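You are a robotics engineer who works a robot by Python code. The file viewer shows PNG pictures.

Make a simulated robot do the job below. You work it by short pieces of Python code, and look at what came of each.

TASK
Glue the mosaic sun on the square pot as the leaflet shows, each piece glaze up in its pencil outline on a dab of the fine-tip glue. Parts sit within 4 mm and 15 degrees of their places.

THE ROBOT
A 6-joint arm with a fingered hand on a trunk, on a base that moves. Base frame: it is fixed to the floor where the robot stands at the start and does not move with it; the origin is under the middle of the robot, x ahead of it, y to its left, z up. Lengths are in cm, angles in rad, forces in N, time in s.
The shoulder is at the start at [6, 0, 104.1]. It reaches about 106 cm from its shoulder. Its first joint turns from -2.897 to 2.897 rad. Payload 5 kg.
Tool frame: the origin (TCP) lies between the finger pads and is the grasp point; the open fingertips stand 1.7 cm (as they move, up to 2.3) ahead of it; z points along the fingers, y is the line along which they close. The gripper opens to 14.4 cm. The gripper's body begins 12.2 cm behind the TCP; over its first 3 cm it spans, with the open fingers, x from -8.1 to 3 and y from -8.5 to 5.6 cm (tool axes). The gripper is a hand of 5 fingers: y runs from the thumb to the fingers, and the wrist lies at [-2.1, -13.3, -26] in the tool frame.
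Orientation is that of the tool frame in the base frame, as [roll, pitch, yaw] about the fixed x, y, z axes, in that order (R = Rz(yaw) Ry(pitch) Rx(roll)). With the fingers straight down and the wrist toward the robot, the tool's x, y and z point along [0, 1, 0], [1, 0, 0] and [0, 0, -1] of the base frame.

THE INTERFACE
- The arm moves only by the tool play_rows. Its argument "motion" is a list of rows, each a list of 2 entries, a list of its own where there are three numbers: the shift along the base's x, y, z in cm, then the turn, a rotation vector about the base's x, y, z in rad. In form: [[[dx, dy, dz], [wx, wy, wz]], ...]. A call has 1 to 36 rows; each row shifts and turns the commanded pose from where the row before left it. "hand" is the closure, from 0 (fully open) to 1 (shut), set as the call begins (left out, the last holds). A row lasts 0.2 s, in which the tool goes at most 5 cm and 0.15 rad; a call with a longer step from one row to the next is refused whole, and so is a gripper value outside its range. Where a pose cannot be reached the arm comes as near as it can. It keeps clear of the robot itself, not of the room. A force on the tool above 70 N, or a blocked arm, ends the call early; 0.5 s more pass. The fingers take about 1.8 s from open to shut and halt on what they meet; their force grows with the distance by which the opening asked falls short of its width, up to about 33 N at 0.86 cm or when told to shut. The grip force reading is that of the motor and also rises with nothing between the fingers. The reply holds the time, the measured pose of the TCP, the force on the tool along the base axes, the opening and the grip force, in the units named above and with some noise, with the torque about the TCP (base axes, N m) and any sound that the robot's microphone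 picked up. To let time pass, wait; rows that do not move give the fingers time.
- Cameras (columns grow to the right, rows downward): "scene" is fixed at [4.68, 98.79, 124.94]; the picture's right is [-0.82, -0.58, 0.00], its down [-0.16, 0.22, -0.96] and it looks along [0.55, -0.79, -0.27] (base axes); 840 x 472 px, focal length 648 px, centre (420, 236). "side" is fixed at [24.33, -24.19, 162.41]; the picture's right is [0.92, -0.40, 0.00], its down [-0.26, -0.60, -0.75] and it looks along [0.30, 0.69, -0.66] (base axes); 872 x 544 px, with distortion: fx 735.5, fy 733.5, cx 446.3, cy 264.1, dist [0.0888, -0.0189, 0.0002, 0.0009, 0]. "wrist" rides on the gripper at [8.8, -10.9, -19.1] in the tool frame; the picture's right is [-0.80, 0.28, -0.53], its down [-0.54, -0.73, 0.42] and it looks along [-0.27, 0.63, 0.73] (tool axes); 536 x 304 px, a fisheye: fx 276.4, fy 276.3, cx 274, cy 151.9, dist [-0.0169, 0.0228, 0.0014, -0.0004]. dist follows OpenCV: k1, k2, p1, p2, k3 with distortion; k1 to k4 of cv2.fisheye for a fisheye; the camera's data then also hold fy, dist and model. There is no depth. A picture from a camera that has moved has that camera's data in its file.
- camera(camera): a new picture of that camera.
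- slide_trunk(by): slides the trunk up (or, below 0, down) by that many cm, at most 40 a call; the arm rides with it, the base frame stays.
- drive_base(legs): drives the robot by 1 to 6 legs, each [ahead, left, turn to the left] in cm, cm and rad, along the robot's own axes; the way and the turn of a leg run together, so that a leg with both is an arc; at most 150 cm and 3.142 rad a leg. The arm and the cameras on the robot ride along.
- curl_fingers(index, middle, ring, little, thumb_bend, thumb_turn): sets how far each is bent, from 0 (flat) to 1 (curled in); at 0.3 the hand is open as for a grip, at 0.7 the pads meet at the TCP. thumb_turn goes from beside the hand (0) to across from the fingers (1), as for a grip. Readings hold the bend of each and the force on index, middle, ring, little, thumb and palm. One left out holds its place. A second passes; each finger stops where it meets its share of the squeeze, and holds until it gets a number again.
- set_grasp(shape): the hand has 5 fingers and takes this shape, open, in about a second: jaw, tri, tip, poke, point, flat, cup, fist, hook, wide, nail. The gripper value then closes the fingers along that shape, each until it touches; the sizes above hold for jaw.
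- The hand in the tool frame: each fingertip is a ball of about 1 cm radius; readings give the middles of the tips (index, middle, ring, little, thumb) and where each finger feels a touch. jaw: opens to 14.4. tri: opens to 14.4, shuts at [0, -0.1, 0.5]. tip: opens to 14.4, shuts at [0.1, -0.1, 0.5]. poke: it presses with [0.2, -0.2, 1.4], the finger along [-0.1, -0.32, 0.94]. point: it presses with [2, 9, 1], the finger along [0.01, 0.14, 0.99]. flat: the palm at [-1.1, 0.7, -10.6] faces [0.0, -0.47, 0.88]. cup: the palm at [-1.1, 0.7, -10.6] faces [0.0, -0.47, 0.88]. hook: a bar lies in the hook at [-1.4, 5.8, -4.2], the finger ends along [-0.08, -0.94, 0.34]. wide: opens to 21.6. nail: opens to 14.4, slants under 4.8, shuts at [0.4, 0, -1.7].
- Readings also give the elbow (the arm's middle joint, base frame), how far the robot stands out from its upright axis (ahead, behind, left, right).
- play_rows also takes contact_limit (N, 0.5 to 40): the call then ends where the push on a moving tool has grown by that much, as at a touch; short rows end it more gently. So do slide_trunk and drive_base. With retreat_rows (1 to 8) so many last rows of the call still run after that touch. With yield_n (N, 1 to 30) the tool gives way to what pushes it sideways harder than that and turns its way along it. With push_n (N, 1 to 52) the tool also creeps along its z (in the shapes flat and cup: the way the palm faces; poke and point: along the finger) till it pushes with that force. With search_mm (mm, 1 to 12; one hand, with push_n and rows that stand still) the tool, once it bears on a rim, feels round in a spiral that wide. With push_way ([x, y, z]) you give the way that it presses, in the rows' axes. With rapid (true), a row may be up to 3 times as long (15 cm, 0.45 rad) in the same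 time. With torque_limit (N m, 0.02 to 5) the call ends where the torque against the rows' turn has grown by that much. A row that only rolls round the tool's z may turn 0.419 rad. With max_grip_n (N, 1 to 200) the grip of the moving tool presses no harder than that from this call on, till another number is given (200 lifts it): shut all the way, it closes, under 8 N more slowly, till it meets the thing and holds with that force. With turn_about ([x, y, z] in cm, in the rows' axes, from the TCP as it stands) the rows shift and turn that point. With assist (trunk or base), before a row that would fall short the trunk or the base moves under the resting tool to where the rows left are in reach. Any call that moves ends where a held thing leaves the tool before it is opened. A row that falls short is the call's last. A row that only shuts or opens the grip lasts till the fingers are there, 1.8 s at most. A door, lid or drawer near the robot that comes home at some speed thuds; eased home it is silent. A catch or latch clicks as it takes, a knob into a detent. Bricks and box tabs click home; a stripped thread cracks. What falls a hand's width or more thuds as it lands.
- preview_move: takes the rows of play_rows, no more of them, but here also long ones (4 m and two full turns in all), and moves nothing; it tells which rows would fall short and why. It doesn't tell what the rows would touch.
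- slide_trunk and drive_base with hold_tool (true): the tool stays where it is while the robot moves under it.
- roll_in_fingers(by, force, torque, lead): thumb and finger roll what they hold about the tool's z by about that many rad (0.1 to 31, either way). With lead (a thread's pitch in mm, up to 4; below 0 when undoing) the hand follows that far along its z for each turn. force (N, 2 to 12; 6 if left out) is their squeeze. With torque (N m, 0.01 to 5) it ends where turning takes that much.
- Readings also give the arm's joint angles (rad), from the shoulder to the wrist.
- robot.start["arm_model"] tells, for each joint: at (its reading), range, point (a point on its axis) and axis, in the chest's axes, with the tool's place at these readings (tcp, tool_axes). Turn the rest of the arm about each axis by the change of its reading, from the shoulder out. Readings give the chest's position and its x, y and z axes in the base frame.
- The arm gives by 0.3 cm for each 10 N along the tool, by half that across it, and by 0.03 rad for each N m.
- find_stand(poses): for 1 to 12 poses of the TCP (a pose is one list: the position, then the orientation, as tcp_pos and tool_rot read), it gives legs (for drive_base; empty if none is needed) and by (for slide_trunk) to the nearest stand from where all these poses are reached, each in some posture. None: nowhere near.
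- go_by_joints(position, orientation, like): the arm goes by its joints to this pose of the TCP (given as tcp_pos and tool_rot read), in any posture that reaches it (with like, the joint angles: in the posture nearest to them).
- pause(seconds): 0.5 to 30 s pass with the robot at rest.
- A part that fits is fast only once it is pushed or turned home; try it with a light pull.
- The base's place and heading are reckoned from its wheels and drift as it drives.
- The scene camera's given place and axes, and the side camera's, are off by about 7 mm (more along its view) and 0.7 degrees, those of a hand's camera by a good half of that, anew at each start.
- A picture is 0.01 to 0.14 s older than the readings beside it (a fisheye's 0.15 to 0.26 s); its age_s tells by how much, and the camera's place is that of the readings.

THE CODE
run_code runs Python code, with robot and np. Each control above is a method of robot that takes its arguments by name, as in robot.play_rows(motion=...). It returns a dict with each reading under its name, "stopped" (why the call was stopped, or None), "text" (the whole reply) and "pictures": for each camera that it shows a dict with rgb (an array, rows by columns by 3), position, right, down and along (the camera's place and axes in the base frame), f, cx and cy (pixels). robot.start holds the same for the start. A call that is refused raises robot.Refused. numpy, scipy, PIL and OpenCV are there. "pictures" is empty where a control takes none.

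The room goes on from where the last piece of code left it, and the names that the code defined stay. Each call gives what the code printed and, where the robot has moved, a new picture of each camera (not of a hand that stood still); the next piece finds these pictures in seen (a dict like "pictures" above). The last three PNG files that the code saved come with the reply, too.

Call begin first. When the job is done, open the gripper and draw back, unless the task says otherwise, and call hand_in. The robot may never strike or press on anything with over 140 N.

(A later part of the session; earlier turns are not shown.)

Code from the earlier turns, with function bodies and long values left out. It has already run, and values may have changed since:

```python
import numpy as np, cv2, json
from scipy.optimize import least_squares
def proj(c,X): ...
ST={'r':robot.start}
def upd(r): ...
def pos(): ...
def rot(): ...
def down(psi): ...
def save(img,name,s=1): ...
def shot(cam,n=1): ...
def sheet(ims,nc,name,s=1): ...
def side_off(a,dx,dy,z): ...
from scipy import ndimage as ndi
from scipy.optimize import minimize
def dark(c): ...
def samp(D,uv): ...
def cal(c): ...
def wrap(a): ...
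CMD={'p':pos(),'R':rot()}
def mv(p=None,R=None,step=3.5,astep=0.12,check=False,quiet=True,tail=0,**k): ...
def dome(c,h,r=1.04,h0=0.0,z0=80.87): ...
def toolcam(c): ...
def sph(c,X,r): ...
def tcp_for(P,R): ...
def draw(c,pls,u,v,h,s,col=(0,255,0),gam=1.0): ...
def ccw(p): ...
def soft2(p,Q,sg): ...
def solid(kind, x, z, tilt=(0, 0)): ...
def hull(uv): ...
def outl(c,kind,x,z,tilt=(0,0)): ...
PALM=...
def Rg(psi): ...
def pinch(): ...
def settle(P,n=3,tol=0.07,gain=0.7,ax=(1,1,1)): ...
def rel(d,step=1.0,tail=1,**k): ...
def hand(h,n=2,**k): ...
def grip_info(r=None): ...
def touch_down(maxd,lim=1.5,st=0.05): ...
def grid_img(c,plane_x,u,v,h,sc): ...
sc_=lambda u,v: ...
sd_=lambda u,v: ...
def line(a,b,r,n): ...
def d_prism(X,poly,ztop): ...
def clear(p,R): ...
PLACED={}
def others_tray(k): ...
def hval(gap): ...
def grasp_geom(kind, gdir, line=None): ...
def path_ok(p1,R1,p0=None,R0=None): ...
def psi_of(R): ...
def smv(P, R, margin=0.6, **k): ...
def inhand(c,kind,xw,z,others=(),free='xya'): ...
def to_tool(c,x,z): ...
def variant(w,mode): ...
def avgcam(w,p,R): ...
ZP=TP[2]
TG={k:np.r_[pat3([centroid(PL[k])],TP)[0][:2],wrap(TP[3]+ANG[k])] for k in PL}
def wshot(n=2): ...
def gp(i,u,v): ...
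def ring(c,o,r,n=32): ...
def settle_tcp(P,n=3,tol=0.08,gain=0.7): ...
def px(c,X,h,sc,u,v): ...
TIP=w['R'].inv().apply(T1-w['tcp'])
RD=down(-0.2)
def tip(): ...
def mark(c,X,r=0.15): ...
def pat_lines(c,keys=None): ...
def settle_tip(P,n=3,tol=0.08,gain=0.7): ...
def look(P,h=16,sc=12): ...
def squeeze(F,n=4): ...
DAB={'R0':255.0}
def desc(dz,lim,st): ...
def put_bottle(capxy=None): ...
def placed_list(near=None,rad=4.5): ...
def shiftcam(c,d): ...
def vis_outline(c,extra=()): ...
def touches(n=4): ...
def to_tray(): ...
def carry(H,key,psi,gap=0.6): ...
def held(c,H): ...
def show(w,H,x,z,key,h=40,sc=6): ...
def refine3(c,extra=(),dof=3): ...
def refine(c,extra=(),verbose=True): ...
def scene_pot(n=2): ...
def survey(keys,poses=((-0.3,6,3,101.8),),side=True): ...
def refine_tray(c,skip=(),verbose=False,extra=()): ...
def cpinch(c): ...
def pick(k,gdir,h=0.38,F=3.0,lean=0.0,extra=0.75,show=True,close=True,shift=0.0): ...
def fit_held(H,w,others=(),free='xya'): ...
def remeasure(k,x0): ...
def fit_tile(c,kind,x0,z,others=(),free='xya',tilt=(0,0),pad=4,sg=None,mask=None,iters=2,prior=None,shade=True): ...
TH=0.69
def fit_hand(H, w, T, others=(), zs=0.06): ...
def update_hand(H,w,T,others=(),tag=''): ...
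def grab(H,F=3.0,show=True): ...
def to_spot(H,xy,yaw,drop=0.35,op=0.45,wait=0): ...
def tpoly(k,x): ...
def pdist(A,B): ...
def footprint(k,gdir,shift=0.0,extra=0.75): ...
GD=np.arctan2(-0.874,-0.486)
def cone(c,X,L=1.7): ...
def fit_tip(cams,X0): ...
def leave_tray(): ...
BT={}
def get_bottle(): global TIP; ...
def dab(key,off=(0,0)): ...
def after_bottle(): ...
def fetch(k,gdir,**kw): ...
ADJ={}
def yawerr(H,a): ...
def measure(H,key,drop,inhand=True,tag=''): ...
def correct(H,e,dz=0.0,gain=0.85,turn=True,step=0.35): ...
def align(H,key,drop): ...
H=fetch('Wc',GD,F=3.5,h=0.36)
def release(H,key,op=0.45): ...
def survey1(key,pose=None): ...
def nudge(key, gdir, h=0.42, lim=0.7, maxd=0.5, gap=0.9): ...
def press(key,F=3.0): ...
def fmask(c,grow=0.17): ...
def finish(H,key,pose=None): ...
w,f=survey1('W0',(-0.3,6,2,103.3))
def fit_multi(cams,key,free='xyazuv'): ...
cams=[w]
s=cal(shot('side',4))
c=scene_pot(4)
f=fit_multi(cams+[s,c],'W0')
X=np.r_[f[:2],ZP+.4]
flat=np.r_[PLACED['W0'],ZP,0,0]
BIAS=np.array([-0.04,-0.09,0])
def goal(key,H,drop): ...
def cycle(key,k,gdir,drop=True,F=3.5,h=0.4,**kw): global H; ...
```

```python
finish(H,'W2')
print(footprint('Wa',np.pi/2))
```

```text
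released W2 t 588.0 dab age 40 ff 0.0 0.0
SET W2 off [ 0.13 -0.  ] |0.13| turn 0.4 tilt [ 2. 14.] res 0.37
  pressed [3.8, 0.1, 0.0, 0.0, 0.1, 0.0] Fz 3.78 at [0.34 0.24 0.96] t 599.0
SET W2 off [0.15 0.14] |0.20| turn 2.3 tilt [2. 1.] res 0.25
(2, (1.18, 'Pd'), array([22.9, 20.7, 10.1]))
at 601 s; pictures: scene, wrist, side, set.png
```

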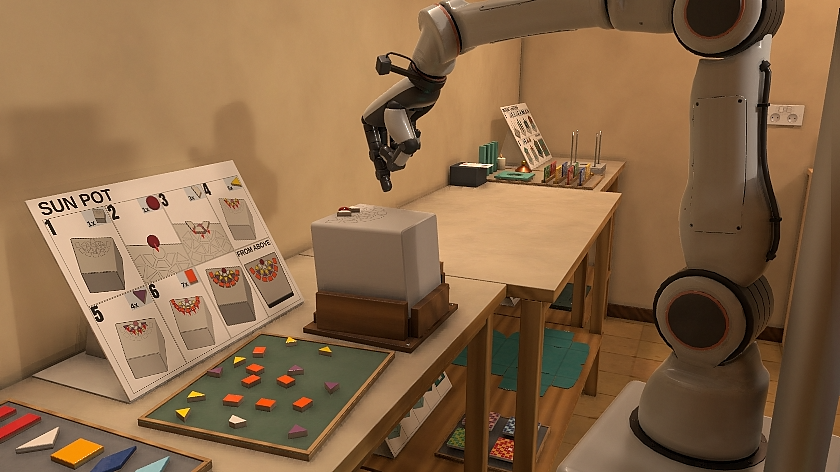

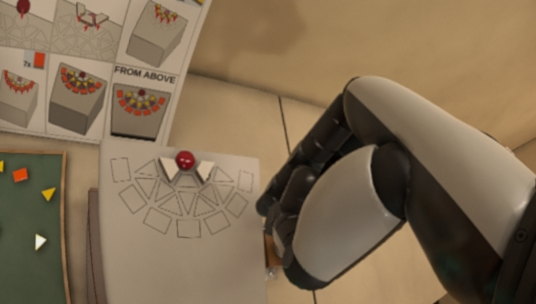

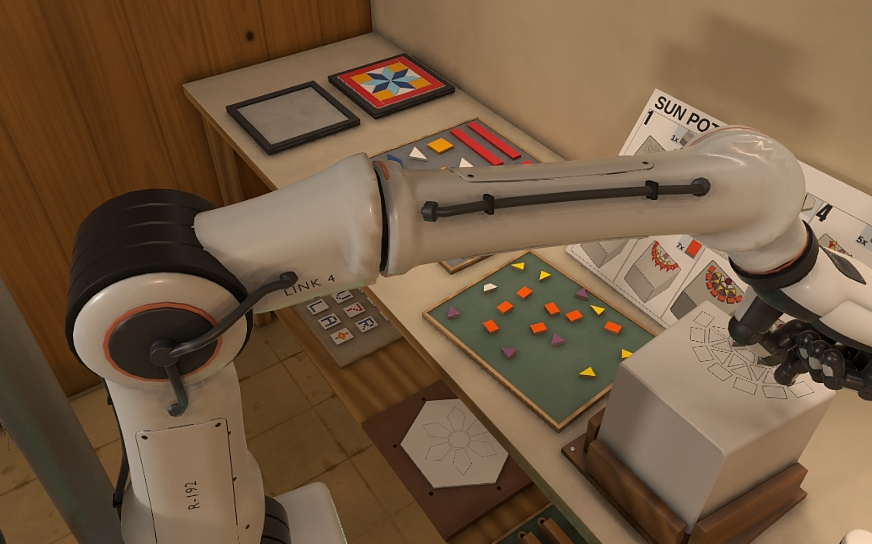

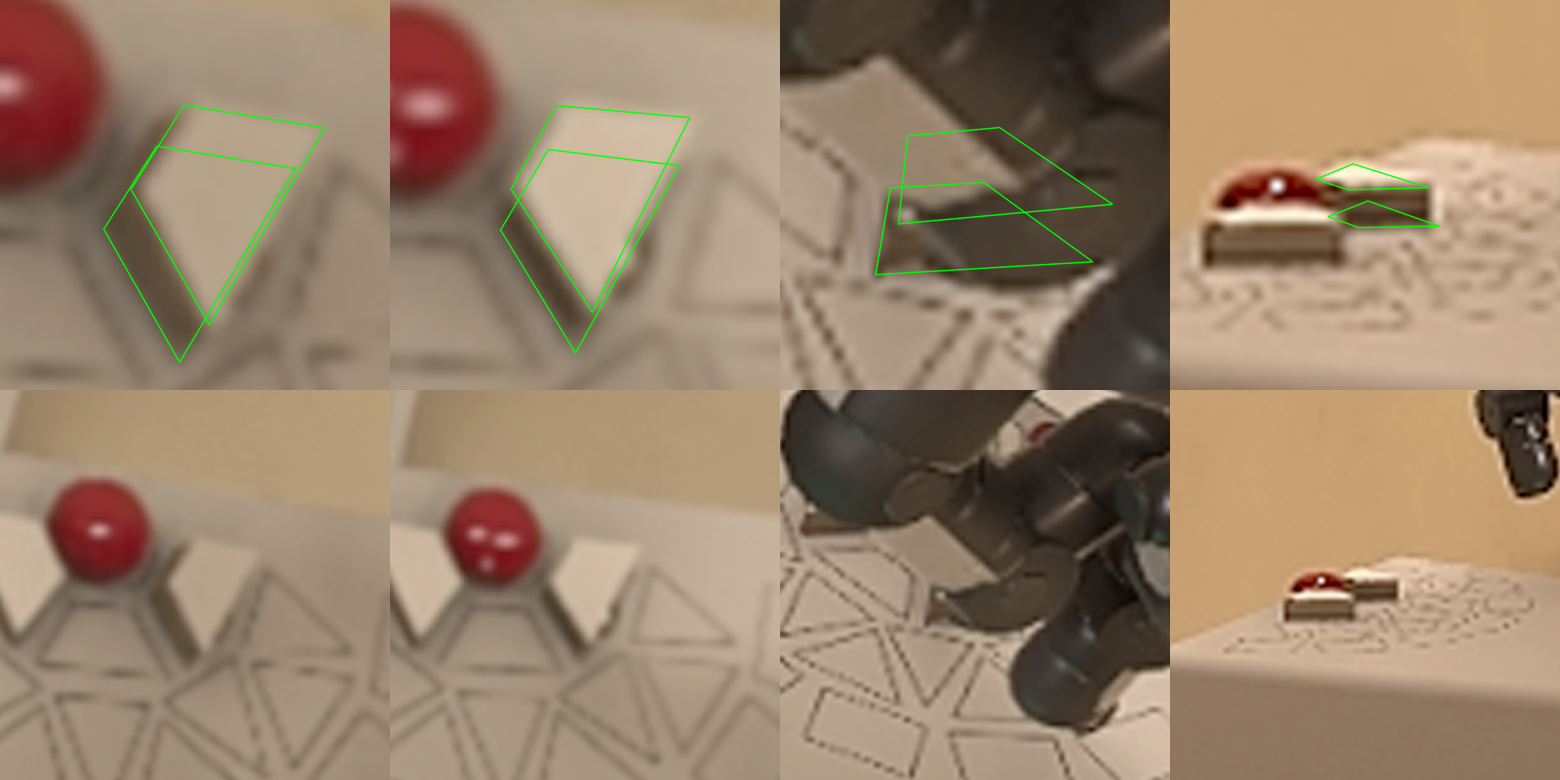

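```python
PLACED['W2'][:2]=TG['W2'][:2]+[0.15,0.13]
mv(np.r_[CMD['p'][:2],104.3],step=2);upd(robot.set_grasp(shape='nail'));hand(0.8)
nudge('W2',np.pi/2,maxd=0.4)
cams=[]
for a,dx,dy,z in((-0.3,6,2,101.8),(0.7,7,3,101.8),(-1.2,6,2,101.8)):
    mv(side_off(a,dx,dy,z),down(a),step=3.5,astep=0.14,tail=1);cams.append(refine(wshot(3),verbose=False))
mv([70,34,106],down(-0.3),step=4,check=True,tail=1);s=cal(shot('side',4));c=scene_pot(4)
f=fit_multi(cams+[s,c],'W2');fit_multi(cams,'W2');f0=fit_multi(cams+[s,c],'W0');PLACED['W2']=f[:3].copy()
X=np.r_[TG['W1'][:2],ZP+.4]
sheet([draw(q,[],*proj(q,X)[0],32,8) for q in(s,c,cams[0])]+[draw(q,outl(q,'W',f,f[3],f[4:]),*proj(q,X)[0],32,8) for q in(s,cams[1],cams[2])],3,'a.png')
```

```text
start [0.0, 0.0, 0.0, 0.0, 0.1, 0.1] [0.29, -2.4, -1.88] 2.4270012837000876
   0.24 0.0 0.0 None 610.1
   0.29 0.0 0.1 None 610.6
   0.34 0.0 0.0 None 611.1
   0.39 0.1 0.8 [0.11, -1.51, -1.03] 611.6
W2 off [0.13 0.12] turn 1.5 z 0.02 tilt [0.5 0.9]
W2 off [0.14 0.1 ] turn 1.7 z -0.03 tilt [0.2 1.1]
W0 off [0.01 0.05] turn -2.7 z 0.05 tilt [-1.8  3.9]
at 623 s; pictures: scene, wrist, side, a.png
```

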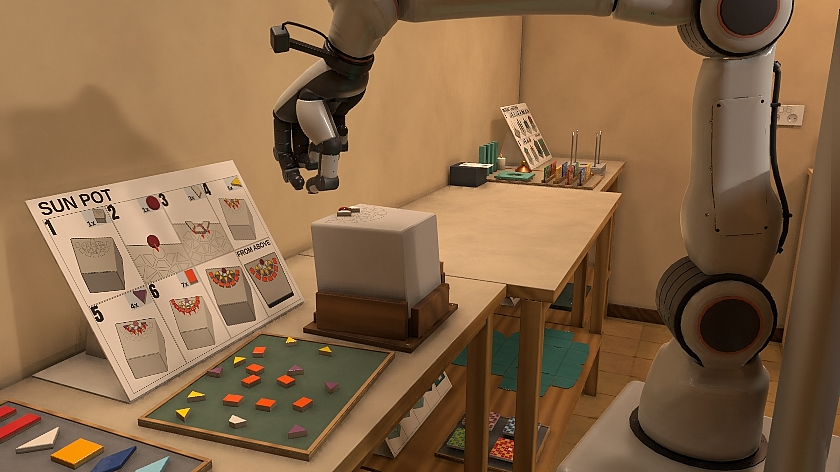

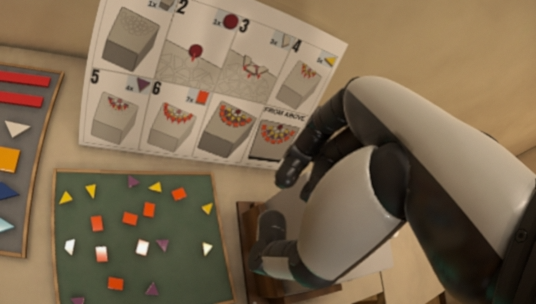

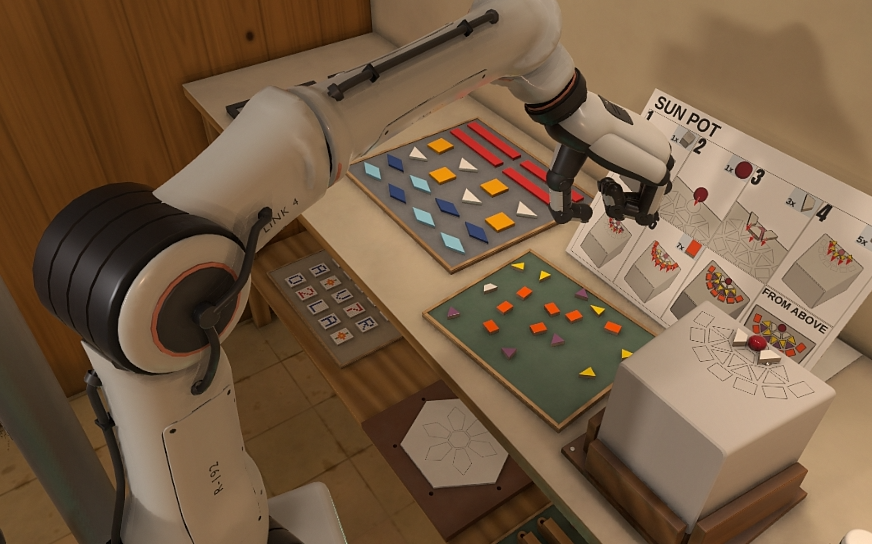

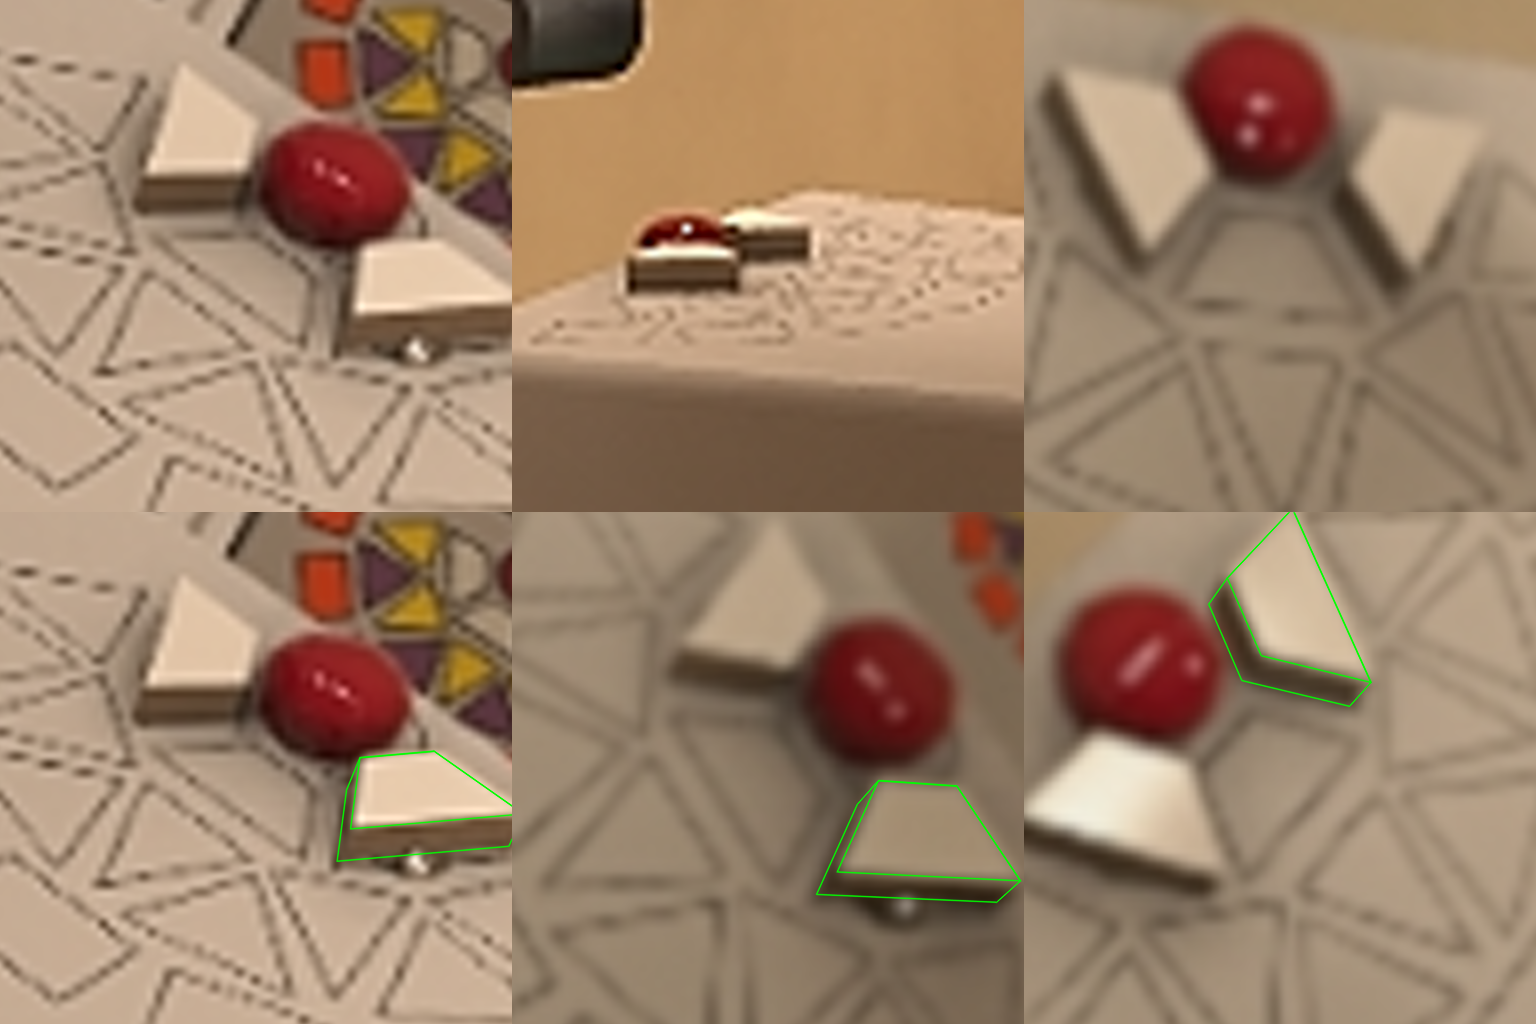

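```python
mv([77,16,103],Rg(-0.3),step=4)
nudge('W2',np.pi/2,h=0.53,maxd=0.5,lim=1.2)
w,f=survey1('W2',(-0.3,6,2,101.8));PLACED['W2']=TG['W2']+[0.135,0.12,0.027]
```

```text
start [0.1, 0.0, 0.1, 0.1, 0.0, 0.0] [0.29, -2.4, -1.88] 2.4270012837000876
   0.24 0.0 0.1 None 629.0
   0.29 0.0 0.6 [0.29, -1.63, -0.72] 629.5
   0.34 0.0 0.6 [0.16, -1.67, -0.69] 630.0
   0.39 0.0 0.5 [0.32, -1.66, -0.72] 630.6
   0.44 0.0 1.5 [0.16, -1.66, -0.75] 631.1
SET W2 off [0.15 0.13] |0.20| turn 2.3 tilt [2. 3.] res 0.29
at 634 s; pictures: scene, wrist, side
```

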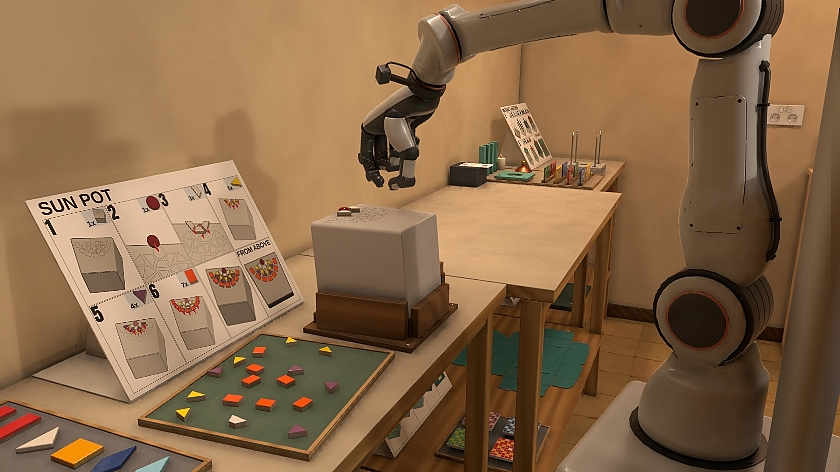

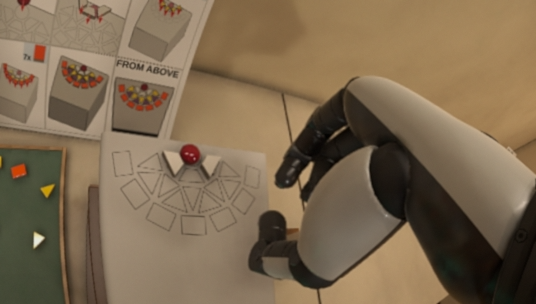

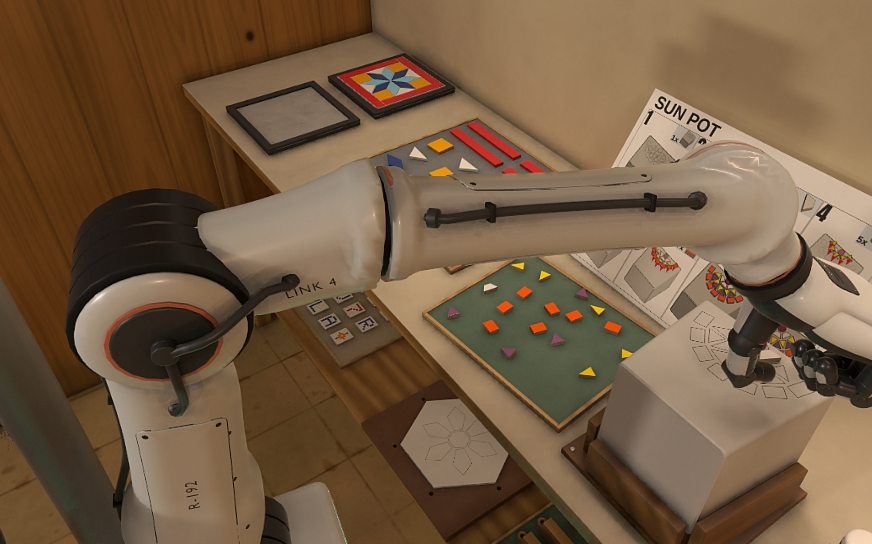

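```python
def press(key,F=4.0):
    R=down(-0.1);xy=PLACED[key][:2];CO=np.array([0.2,0.33,0.95])
    mv(np.r_[0.5*(xy+CMD['p'][:2]),ZP+5.0],R,step=3.5,astep=0.14)
    r=upd(robot.set_grasp(shape='poke'));C=np.array(r['fingertips'][0])+CO
    mv(np.r_[xy,ZP+TH+1.3]-R.apply(C),R,step=2,tail=1);C=np.array(ST['r']['fingertips'][0])+CO
    w=wshot(1);X=w['tcp']+w['R'].apply(C);rel(np.r_[0.85*(xy-X[:2]),ZP+TH+0.4-X[2]],step=0.35)
    for i in range(14):
        r=rel([0,0,-0.1],tail=0)
        if r['finger forces'][0]>F-0.9 or r['force'][2]>7: break
    r=upd(robot.pause(seconds=1.5));t=r.get('touch',[None]*5)[0]
    c=None if t is None else (pos()+rot().apply(t)-np.r_[xy,ZP]).round(2)
    print('  pressed',r['finger forces'],'Fz',r['mean force'][2],'at',c,'t',r['clock'])
    rel([0,0,2.0],step=0.7,tail=0)
def _refine2(c,extra=(),verbose=True):
    X=vis_outline(c,extra);ds=[];ws=[]
    if len(X)>=45:
        D=dark(c);D1=ndi.gaussian_filter(D,0.9);D2=ndi.gaussian_filter(D,0.5);g=np.arange(-0.24,0.25,0.06)
        best=max((samp(D1,proj(c,X-[a,b,0])).mean(),a,b) for a in g for b in g)
        s=minimize(lambda d:-100*samp(D2,proj(c,X-[d[0],d[1],0])).mean(),best[1:],method='Nelder-Mead',options=dict(xatol=0.003,initial_simplex=np.array(best[1:])+np.array([[0,0],[.04,0],[0,.04]])))
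        if -s.fun>5: ds.append(s.x);ws.append(len(X)/30)
    if len(X)<200:
        m=fmask(c,0.2)
        for kind,x,z in extra:
            mm=np.zeros_like(m);cv2.fillPoly(mm,[(outl(c,kind,x,z)[-1]*16).astype(np.int32)],1,cv2.LINE_8,4);m|=cv2.dilate(mm,np.ones((5,5),np.uint8))
        for k,x in PLACED.items():
            if k[0]=='R': continue
            uv=outl(c,k[0],x,ZP)[0].round().astype(int)
            if uv.min()<3 or uv[:,1].max()>300 or m[uv[:,1],uv[:,0]].any(): continue
            f=fit_tile(c,k[0],x,ZP,[o for o in placed_list(x,3.4) if o[1] is not x],free='xy',mask=m,pad=3,iters=1)
            if f and np.linalg.norm(x[:2]-f[0][:2])<0.3: ds.append(x[:2]-f[0][:2]);ws.append(0.7 if k[0] in 'OY' else 0.35)
    d=np.average(ds+[np.zeros(2)],0,ws+[0.3]);return shiftcam(c,np.r_[d,0])
print(footprint('Wa',np.pi,0.3))
mv([66,46,104],Rg(0.6),step=4.5,astep=0.14,check=True)
H=pick('Wa',np.pi,F=3.5,h=0.4,shift=0.3)
if H['ok']: to_spot(H,[64.3,52.5],np.radians(128),drop=0.3)
print(footprint('Wa',GD))
```

```text
(92, (-1.46, 'Ob'), array([13.5, 18.5, 10.9]))
Wa psi 92 hover fit [-0.05 -0.01  0.05] 0.18 w 1.1
  low fit 1 [-0.03 -0.    0.  ] 0.23 off [0.02 0.01 0.06] h 0.46 ff [0.0, 0.0, 0.1, 0.0, 0.1, 0.1]
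 t 642.9 pinch [64.89 52.85 81.43] w 0.42 ff 4.1 3.9 tips [0.51, 1.22, -1.52] [0.32, -1.53, -1.68] touch [[-0.19, 0.49, -0.72], [-0.2, -0.66, -0.64]] F [0.19, 0.1, 0.32] None
  closed fit [-0.16 -0.16  0.06] 0.2 tool [ 0.19 -0.31 -0.1 ] turn in grip 3
  lifted in hand [ 0.16 -0.23 -0.09] turn 4 tilt [2. 1.] res 0.24 [-0.   -0.02] T [[-0.09, 0.5, -0.67], [-0.19, -0.7, -0.63]]
  before release in hand [ 0.17 -0.28 -0.09] turn 4 tilt [1. 2.] res 0.24 [0.04 0.03] T [[-0.11, 0.49, -0.68], [-0.2, -0.81, -0.59]]
   gap 0.28
  LANDED [64.4  52.4   2.17] shift in tool axes [-0.1 -0. ] turn -3.4 0.16
(5, (0.35, 'Pd'), array([23.1, 21. , 10.9]))
at 657 s; pictures: scene, wrist, side, pick.png, put.png
```

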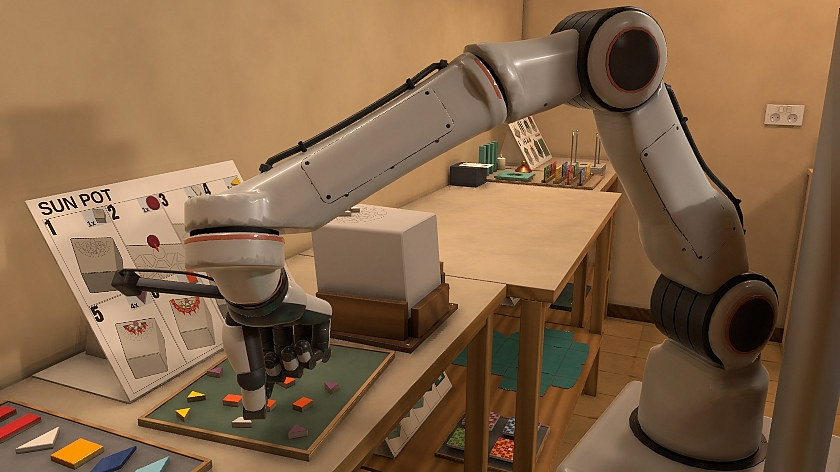

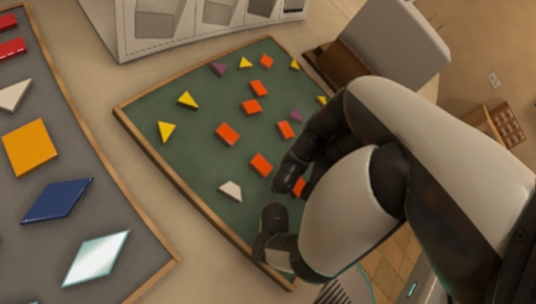

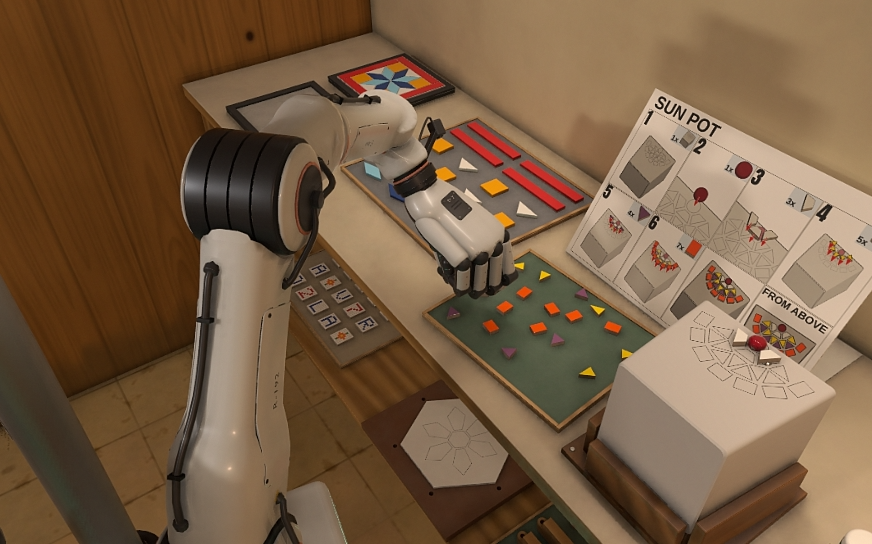

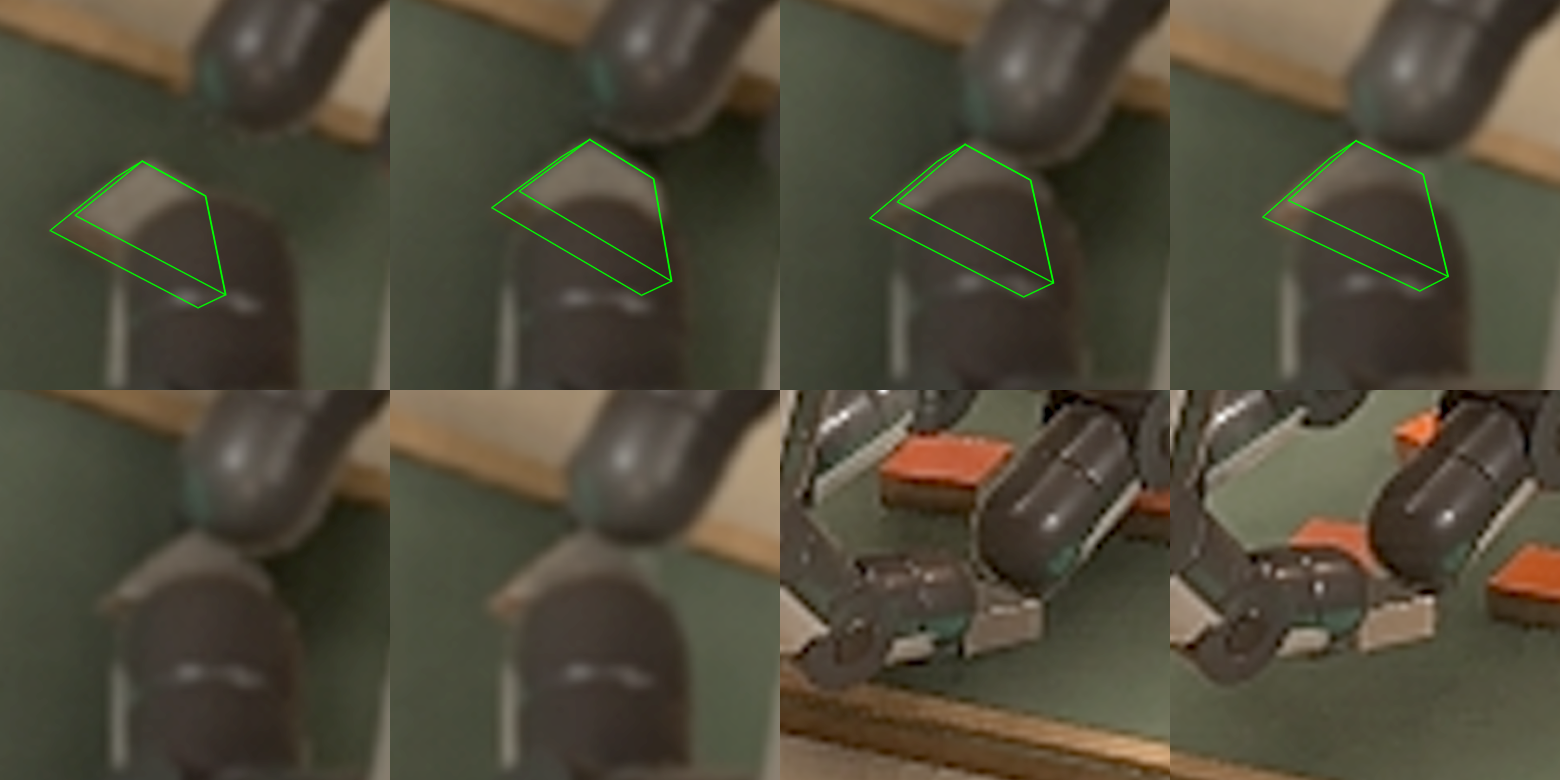

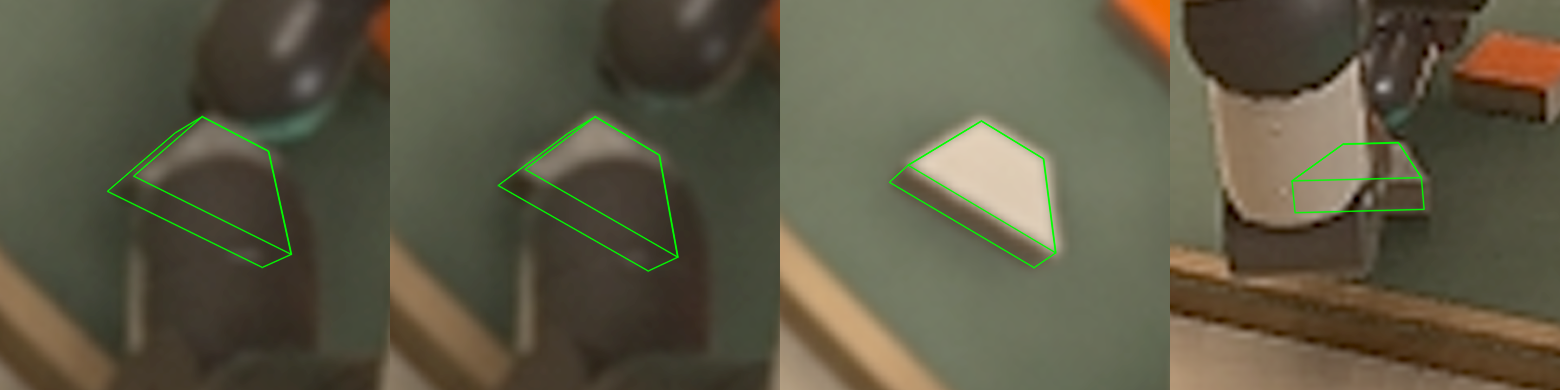

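```python
def dab(key,off=(0.04,0.07)):
    xy=TG[key][:2]+ADJ.get(key,np.zeros(3))[:2]+off
    mv(np.r_[xy,ZP+3.0]-RD.apply(TIP),RD,step=3.5,check=True)
    mv(np.r_[xy,ZP+1.5]-RD.apply(TIP),step=1.0,tail=1)
    for i in range(5):
        w=wshot(1);X=w['tcp']+w['R'].apply(TIP);e=xy-X[:2]
        if i==0: rel(np.r_[0.85*e,ZP+0.9-X[2]],step=0.35)
        elif i==1: rel(np.r_[0.7*e,ZP+0.25-X[2]],step=0.25)
        elif np.abs(e).max()>0.07: rel(np.r_[0.6*e,0])
        else: break
    r=touch_down(0.8,lim=1.5,st=0.04)
    if not r['stopped']: print('NO TOUCH')
    z=tip()[2];r=upd(robot.pause(seconds=1.0));DAB[key]=r['clock'];print('dab',key,'tip at',(tip()-np.r_[xy,ZP]).round(2),r['mean force'],'t',r['clock'])
    rel([0,0,2.7],step=0.6,tail=0)
    s=cal(shot('side',2));w=wshot(2);X=np.r_[TG[key][:2],ZP]
    BT['dab']=[draw(q,[ring(q,X,0.55)],*proj(q,X)[0],19.5,10,gam=0.8) for q in(s,w)]
cycle('W1','Wa',GD,drop=True,h=0.43)
```

```text
footprint (5, (0.35, 'Pd'), array([23.1, 21. , 10.9]))
tip [-0.02  0.37  8.35] [3.7, 2.5, 0.0, 0.0, 5.8, 0.0] 2.53 t 674.0
dab W1 tip at [ 0.01 -0.08  0.01] [-0.26, 0.03, -0.36] t 682.2
cap err [-0.135  0.074]
  in to 91.51 [-1.1, 0.0, 1.5] [0.01, 0.03, -0.02] True
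  in to 90.23 [2.0, 0.1, -0.1] [-0.03, -0.07, 0.03] True
  open 5.26 [0.1, 0.0, 0.1, 0.1, 0.0, 0.0]
Wa psi 5 hover fit [-0.26  0.04 -0.  ] 0.15 w 2.14
  low fit 1 [0.01 0.03 0.02] 0.2 off [-0.05 -0.09  0.02] h 0.45 ff [0.0, 0.0, 0.0, 0.0, 0.0, 0.0]
 t 710.9 pinch [64.09 52.44 81.25] w 1.4 ff 3.2 2.6 tips [0.41, 1.66, -1.63] [0.33, -1.89, -1.84] touch [[0.12, 0.99, -0.66], [0.45, -1.2, -0.72]] F [0.14, -0.05, 0.54] None
  closed fit [-0.11  0.12 -0.06] 0.18 tool [ 0.41  0.13 -0.15] turn in grip -3
  lifted in hand [ 0.42  0.12 -0.14] turn -7 tilt [4. 1.] res 0.16 [0.12 0.08] T [[0.09, 1.04, -0.72], [0.38, -1.19, -0.81]]
place psi 80
  high in hand [ 0.39  0.13 -0.14] turn -6 tilt [1. 4.] res 0.24 [0.06 0.04] T [[0.36, 1.0, -0.57], [0.46, -1.21, -0.81]]
  high err [-0.28  0.15] -1.0 gap 1.66 nail 2.06 ref [-0.02  0.    0.03] F 0.04 2.2 2.1 t 719.7
  mid in hand [ 0.43  0.14 -0.15] turn -5 tilt [2. 7.] res 0.28 [0.05 0.05] T [[0.38, 1.0, -0.59], [0.5, -1.19, -0.81]]
  mid err [ 0.1  -0.03] -1.9 gap 0.95 nail 1.35 ref [ 0.03 -0.02 -0.01] F -0.27 2.3 2.1 t 721.4
  low in hand [ 0.41  0.13 -0.15] turn -7 tilt [1. 7.] res 0.29 [0.03 0.04] T [[0.4, 0.97, -0.59], [0.53, -1.18, -0.78]]
  low err [0.05 0.06] 0.0 gap 0.45 nail 0.85 ref [-0.01  0.02  0.04] F -0.07 2.2 2.2 t 722.9
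at 723 s; pictures: scene, wrist, side, pick.png, align.png
```

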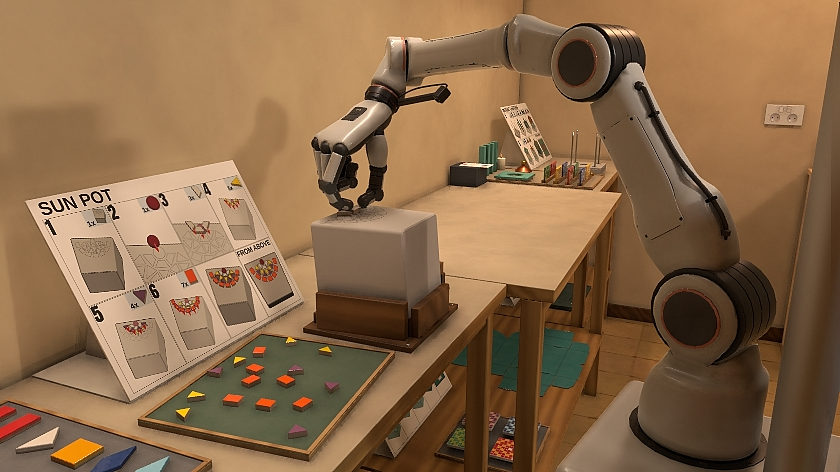

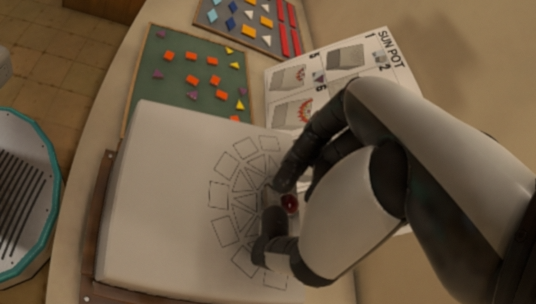

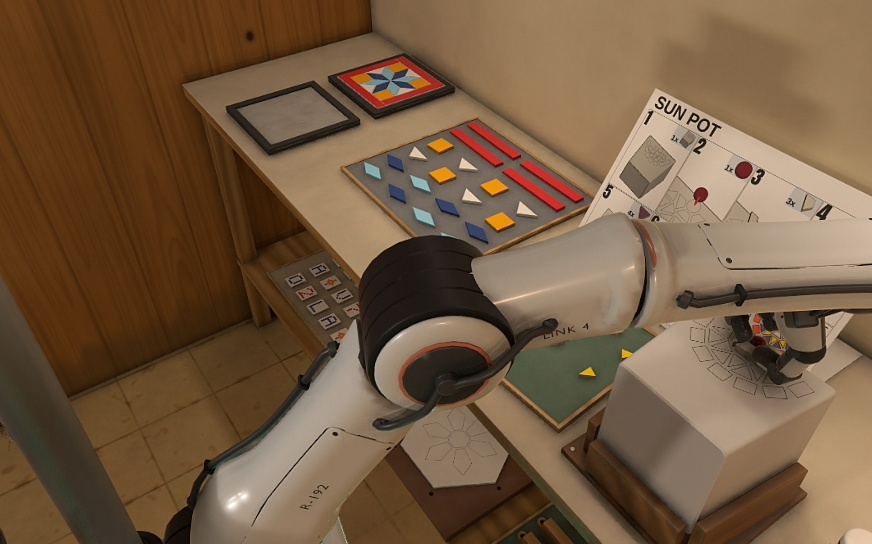

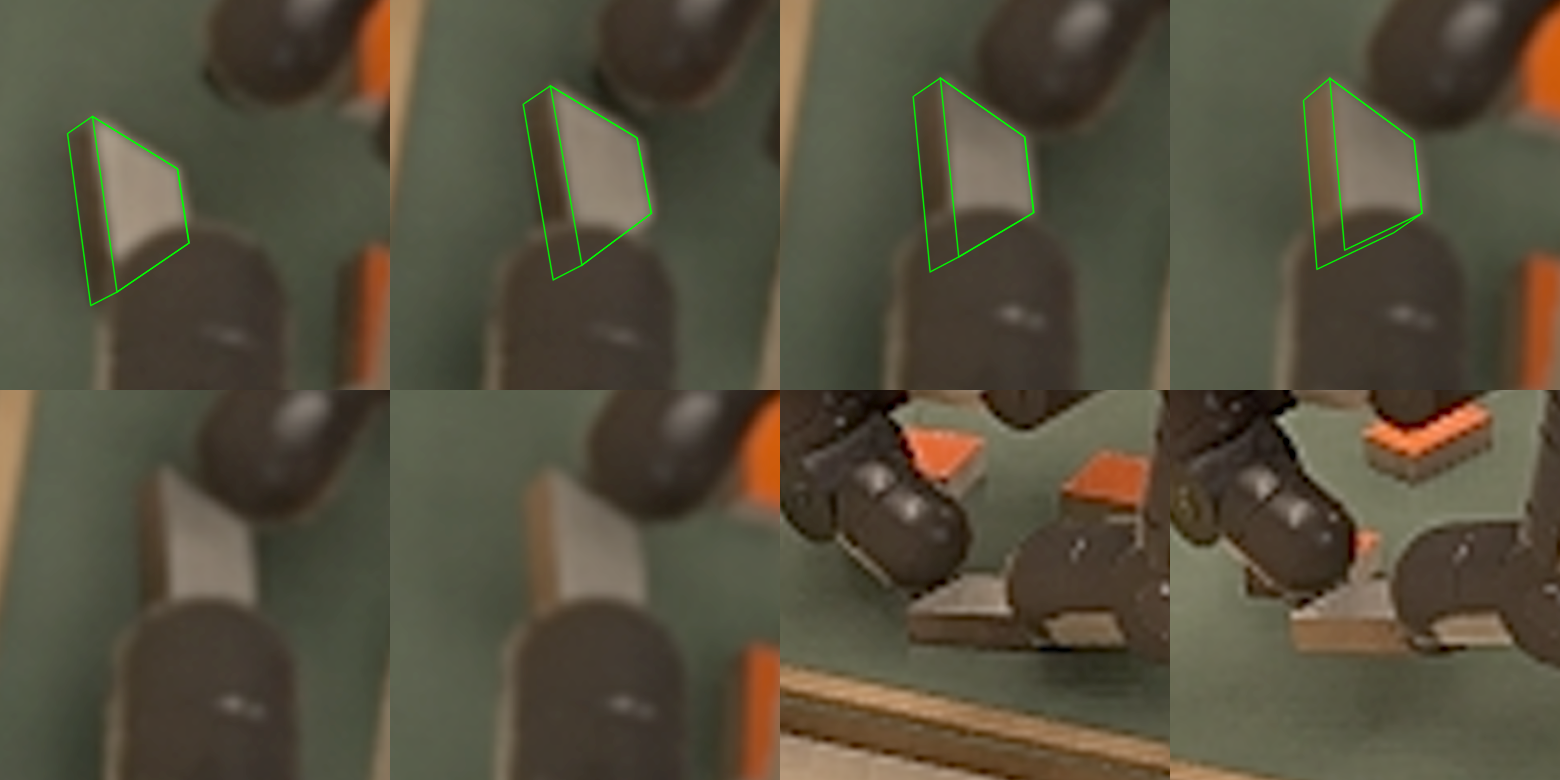

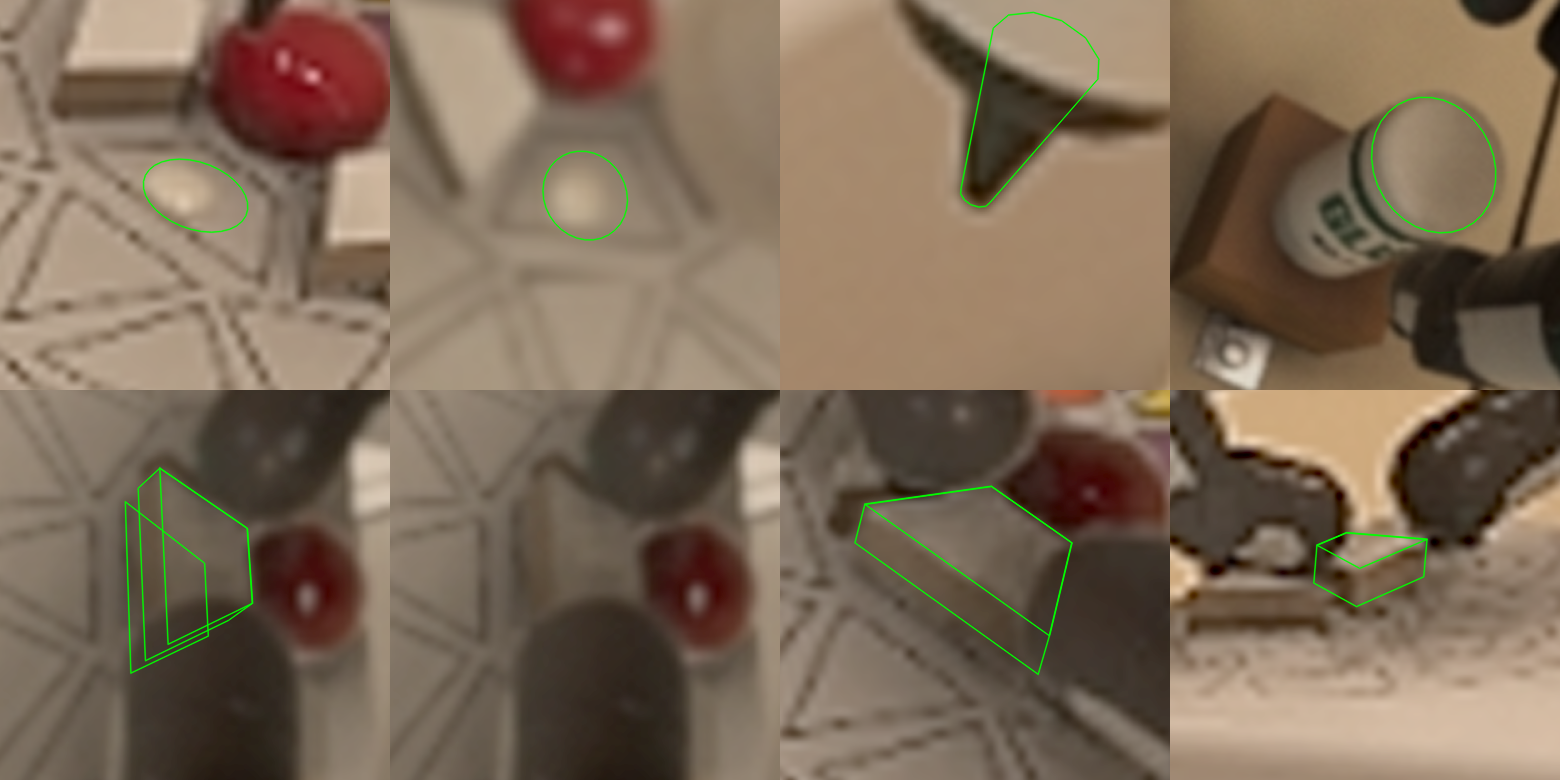

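```python
def lower_more(H,key,nail=0.72,tol=0.09):
    w,x,z=H['last'];e=goal(key,H,True)-x
    for i in range(3):
        dz=ZP+nail-cpinch(w)[2];r=ST['r']
        if (dz>-0.05 and np.abs(e[:2]).max()<tol) or r.get('mean force',r['force'])[2]>1.5 or abs(r['finger forces'][0]-r['finger forces'][4])>1.0: break
        correct(H,e,0.8*min(dz,0),gain=0.6,turn=False);w,x,z,e=measure(H,key,True,False,'last')
    H['last']=(w,x,z);H['pred']=x[:2]-TG[key][:2];H['Rrel']=CMD['R']
lower_more(H,'W1');finish(H,'W1')
print('shift in tool axes',H['Rrel'].inv().apply(np.r_[PLACED['W1'][:2]-TG['W1'][:2]-H['pred'],0]).round(2))
```

```text
last err [-0.05  0.04] 0.0 gap 0.37 nail 0.77 ref [ 0.05 -0.13  0.  ] F 0.5 2.5 2.3 t 723.7
released W1 t 724.9 dab age 43 ff 0.7 0.2
SET W1 off [0.1  0.06] |0.12| turn -0.8 tilt [-2.  8.] res 0.26
  pressed [6.3, 0.1, 0.1, 0.1, 0.0, 0.0] Fz 5.95 at [0.09 0.15 0.69] t 737.5
SET W1 off [0.09 0.07] |0.11| turn 0.6 tilt [7. 7.] res 0.31
shift in tool axes [-0.07  0.02  0.  ]
at 740 s; pictures: scene, wrist, side, set.png
```

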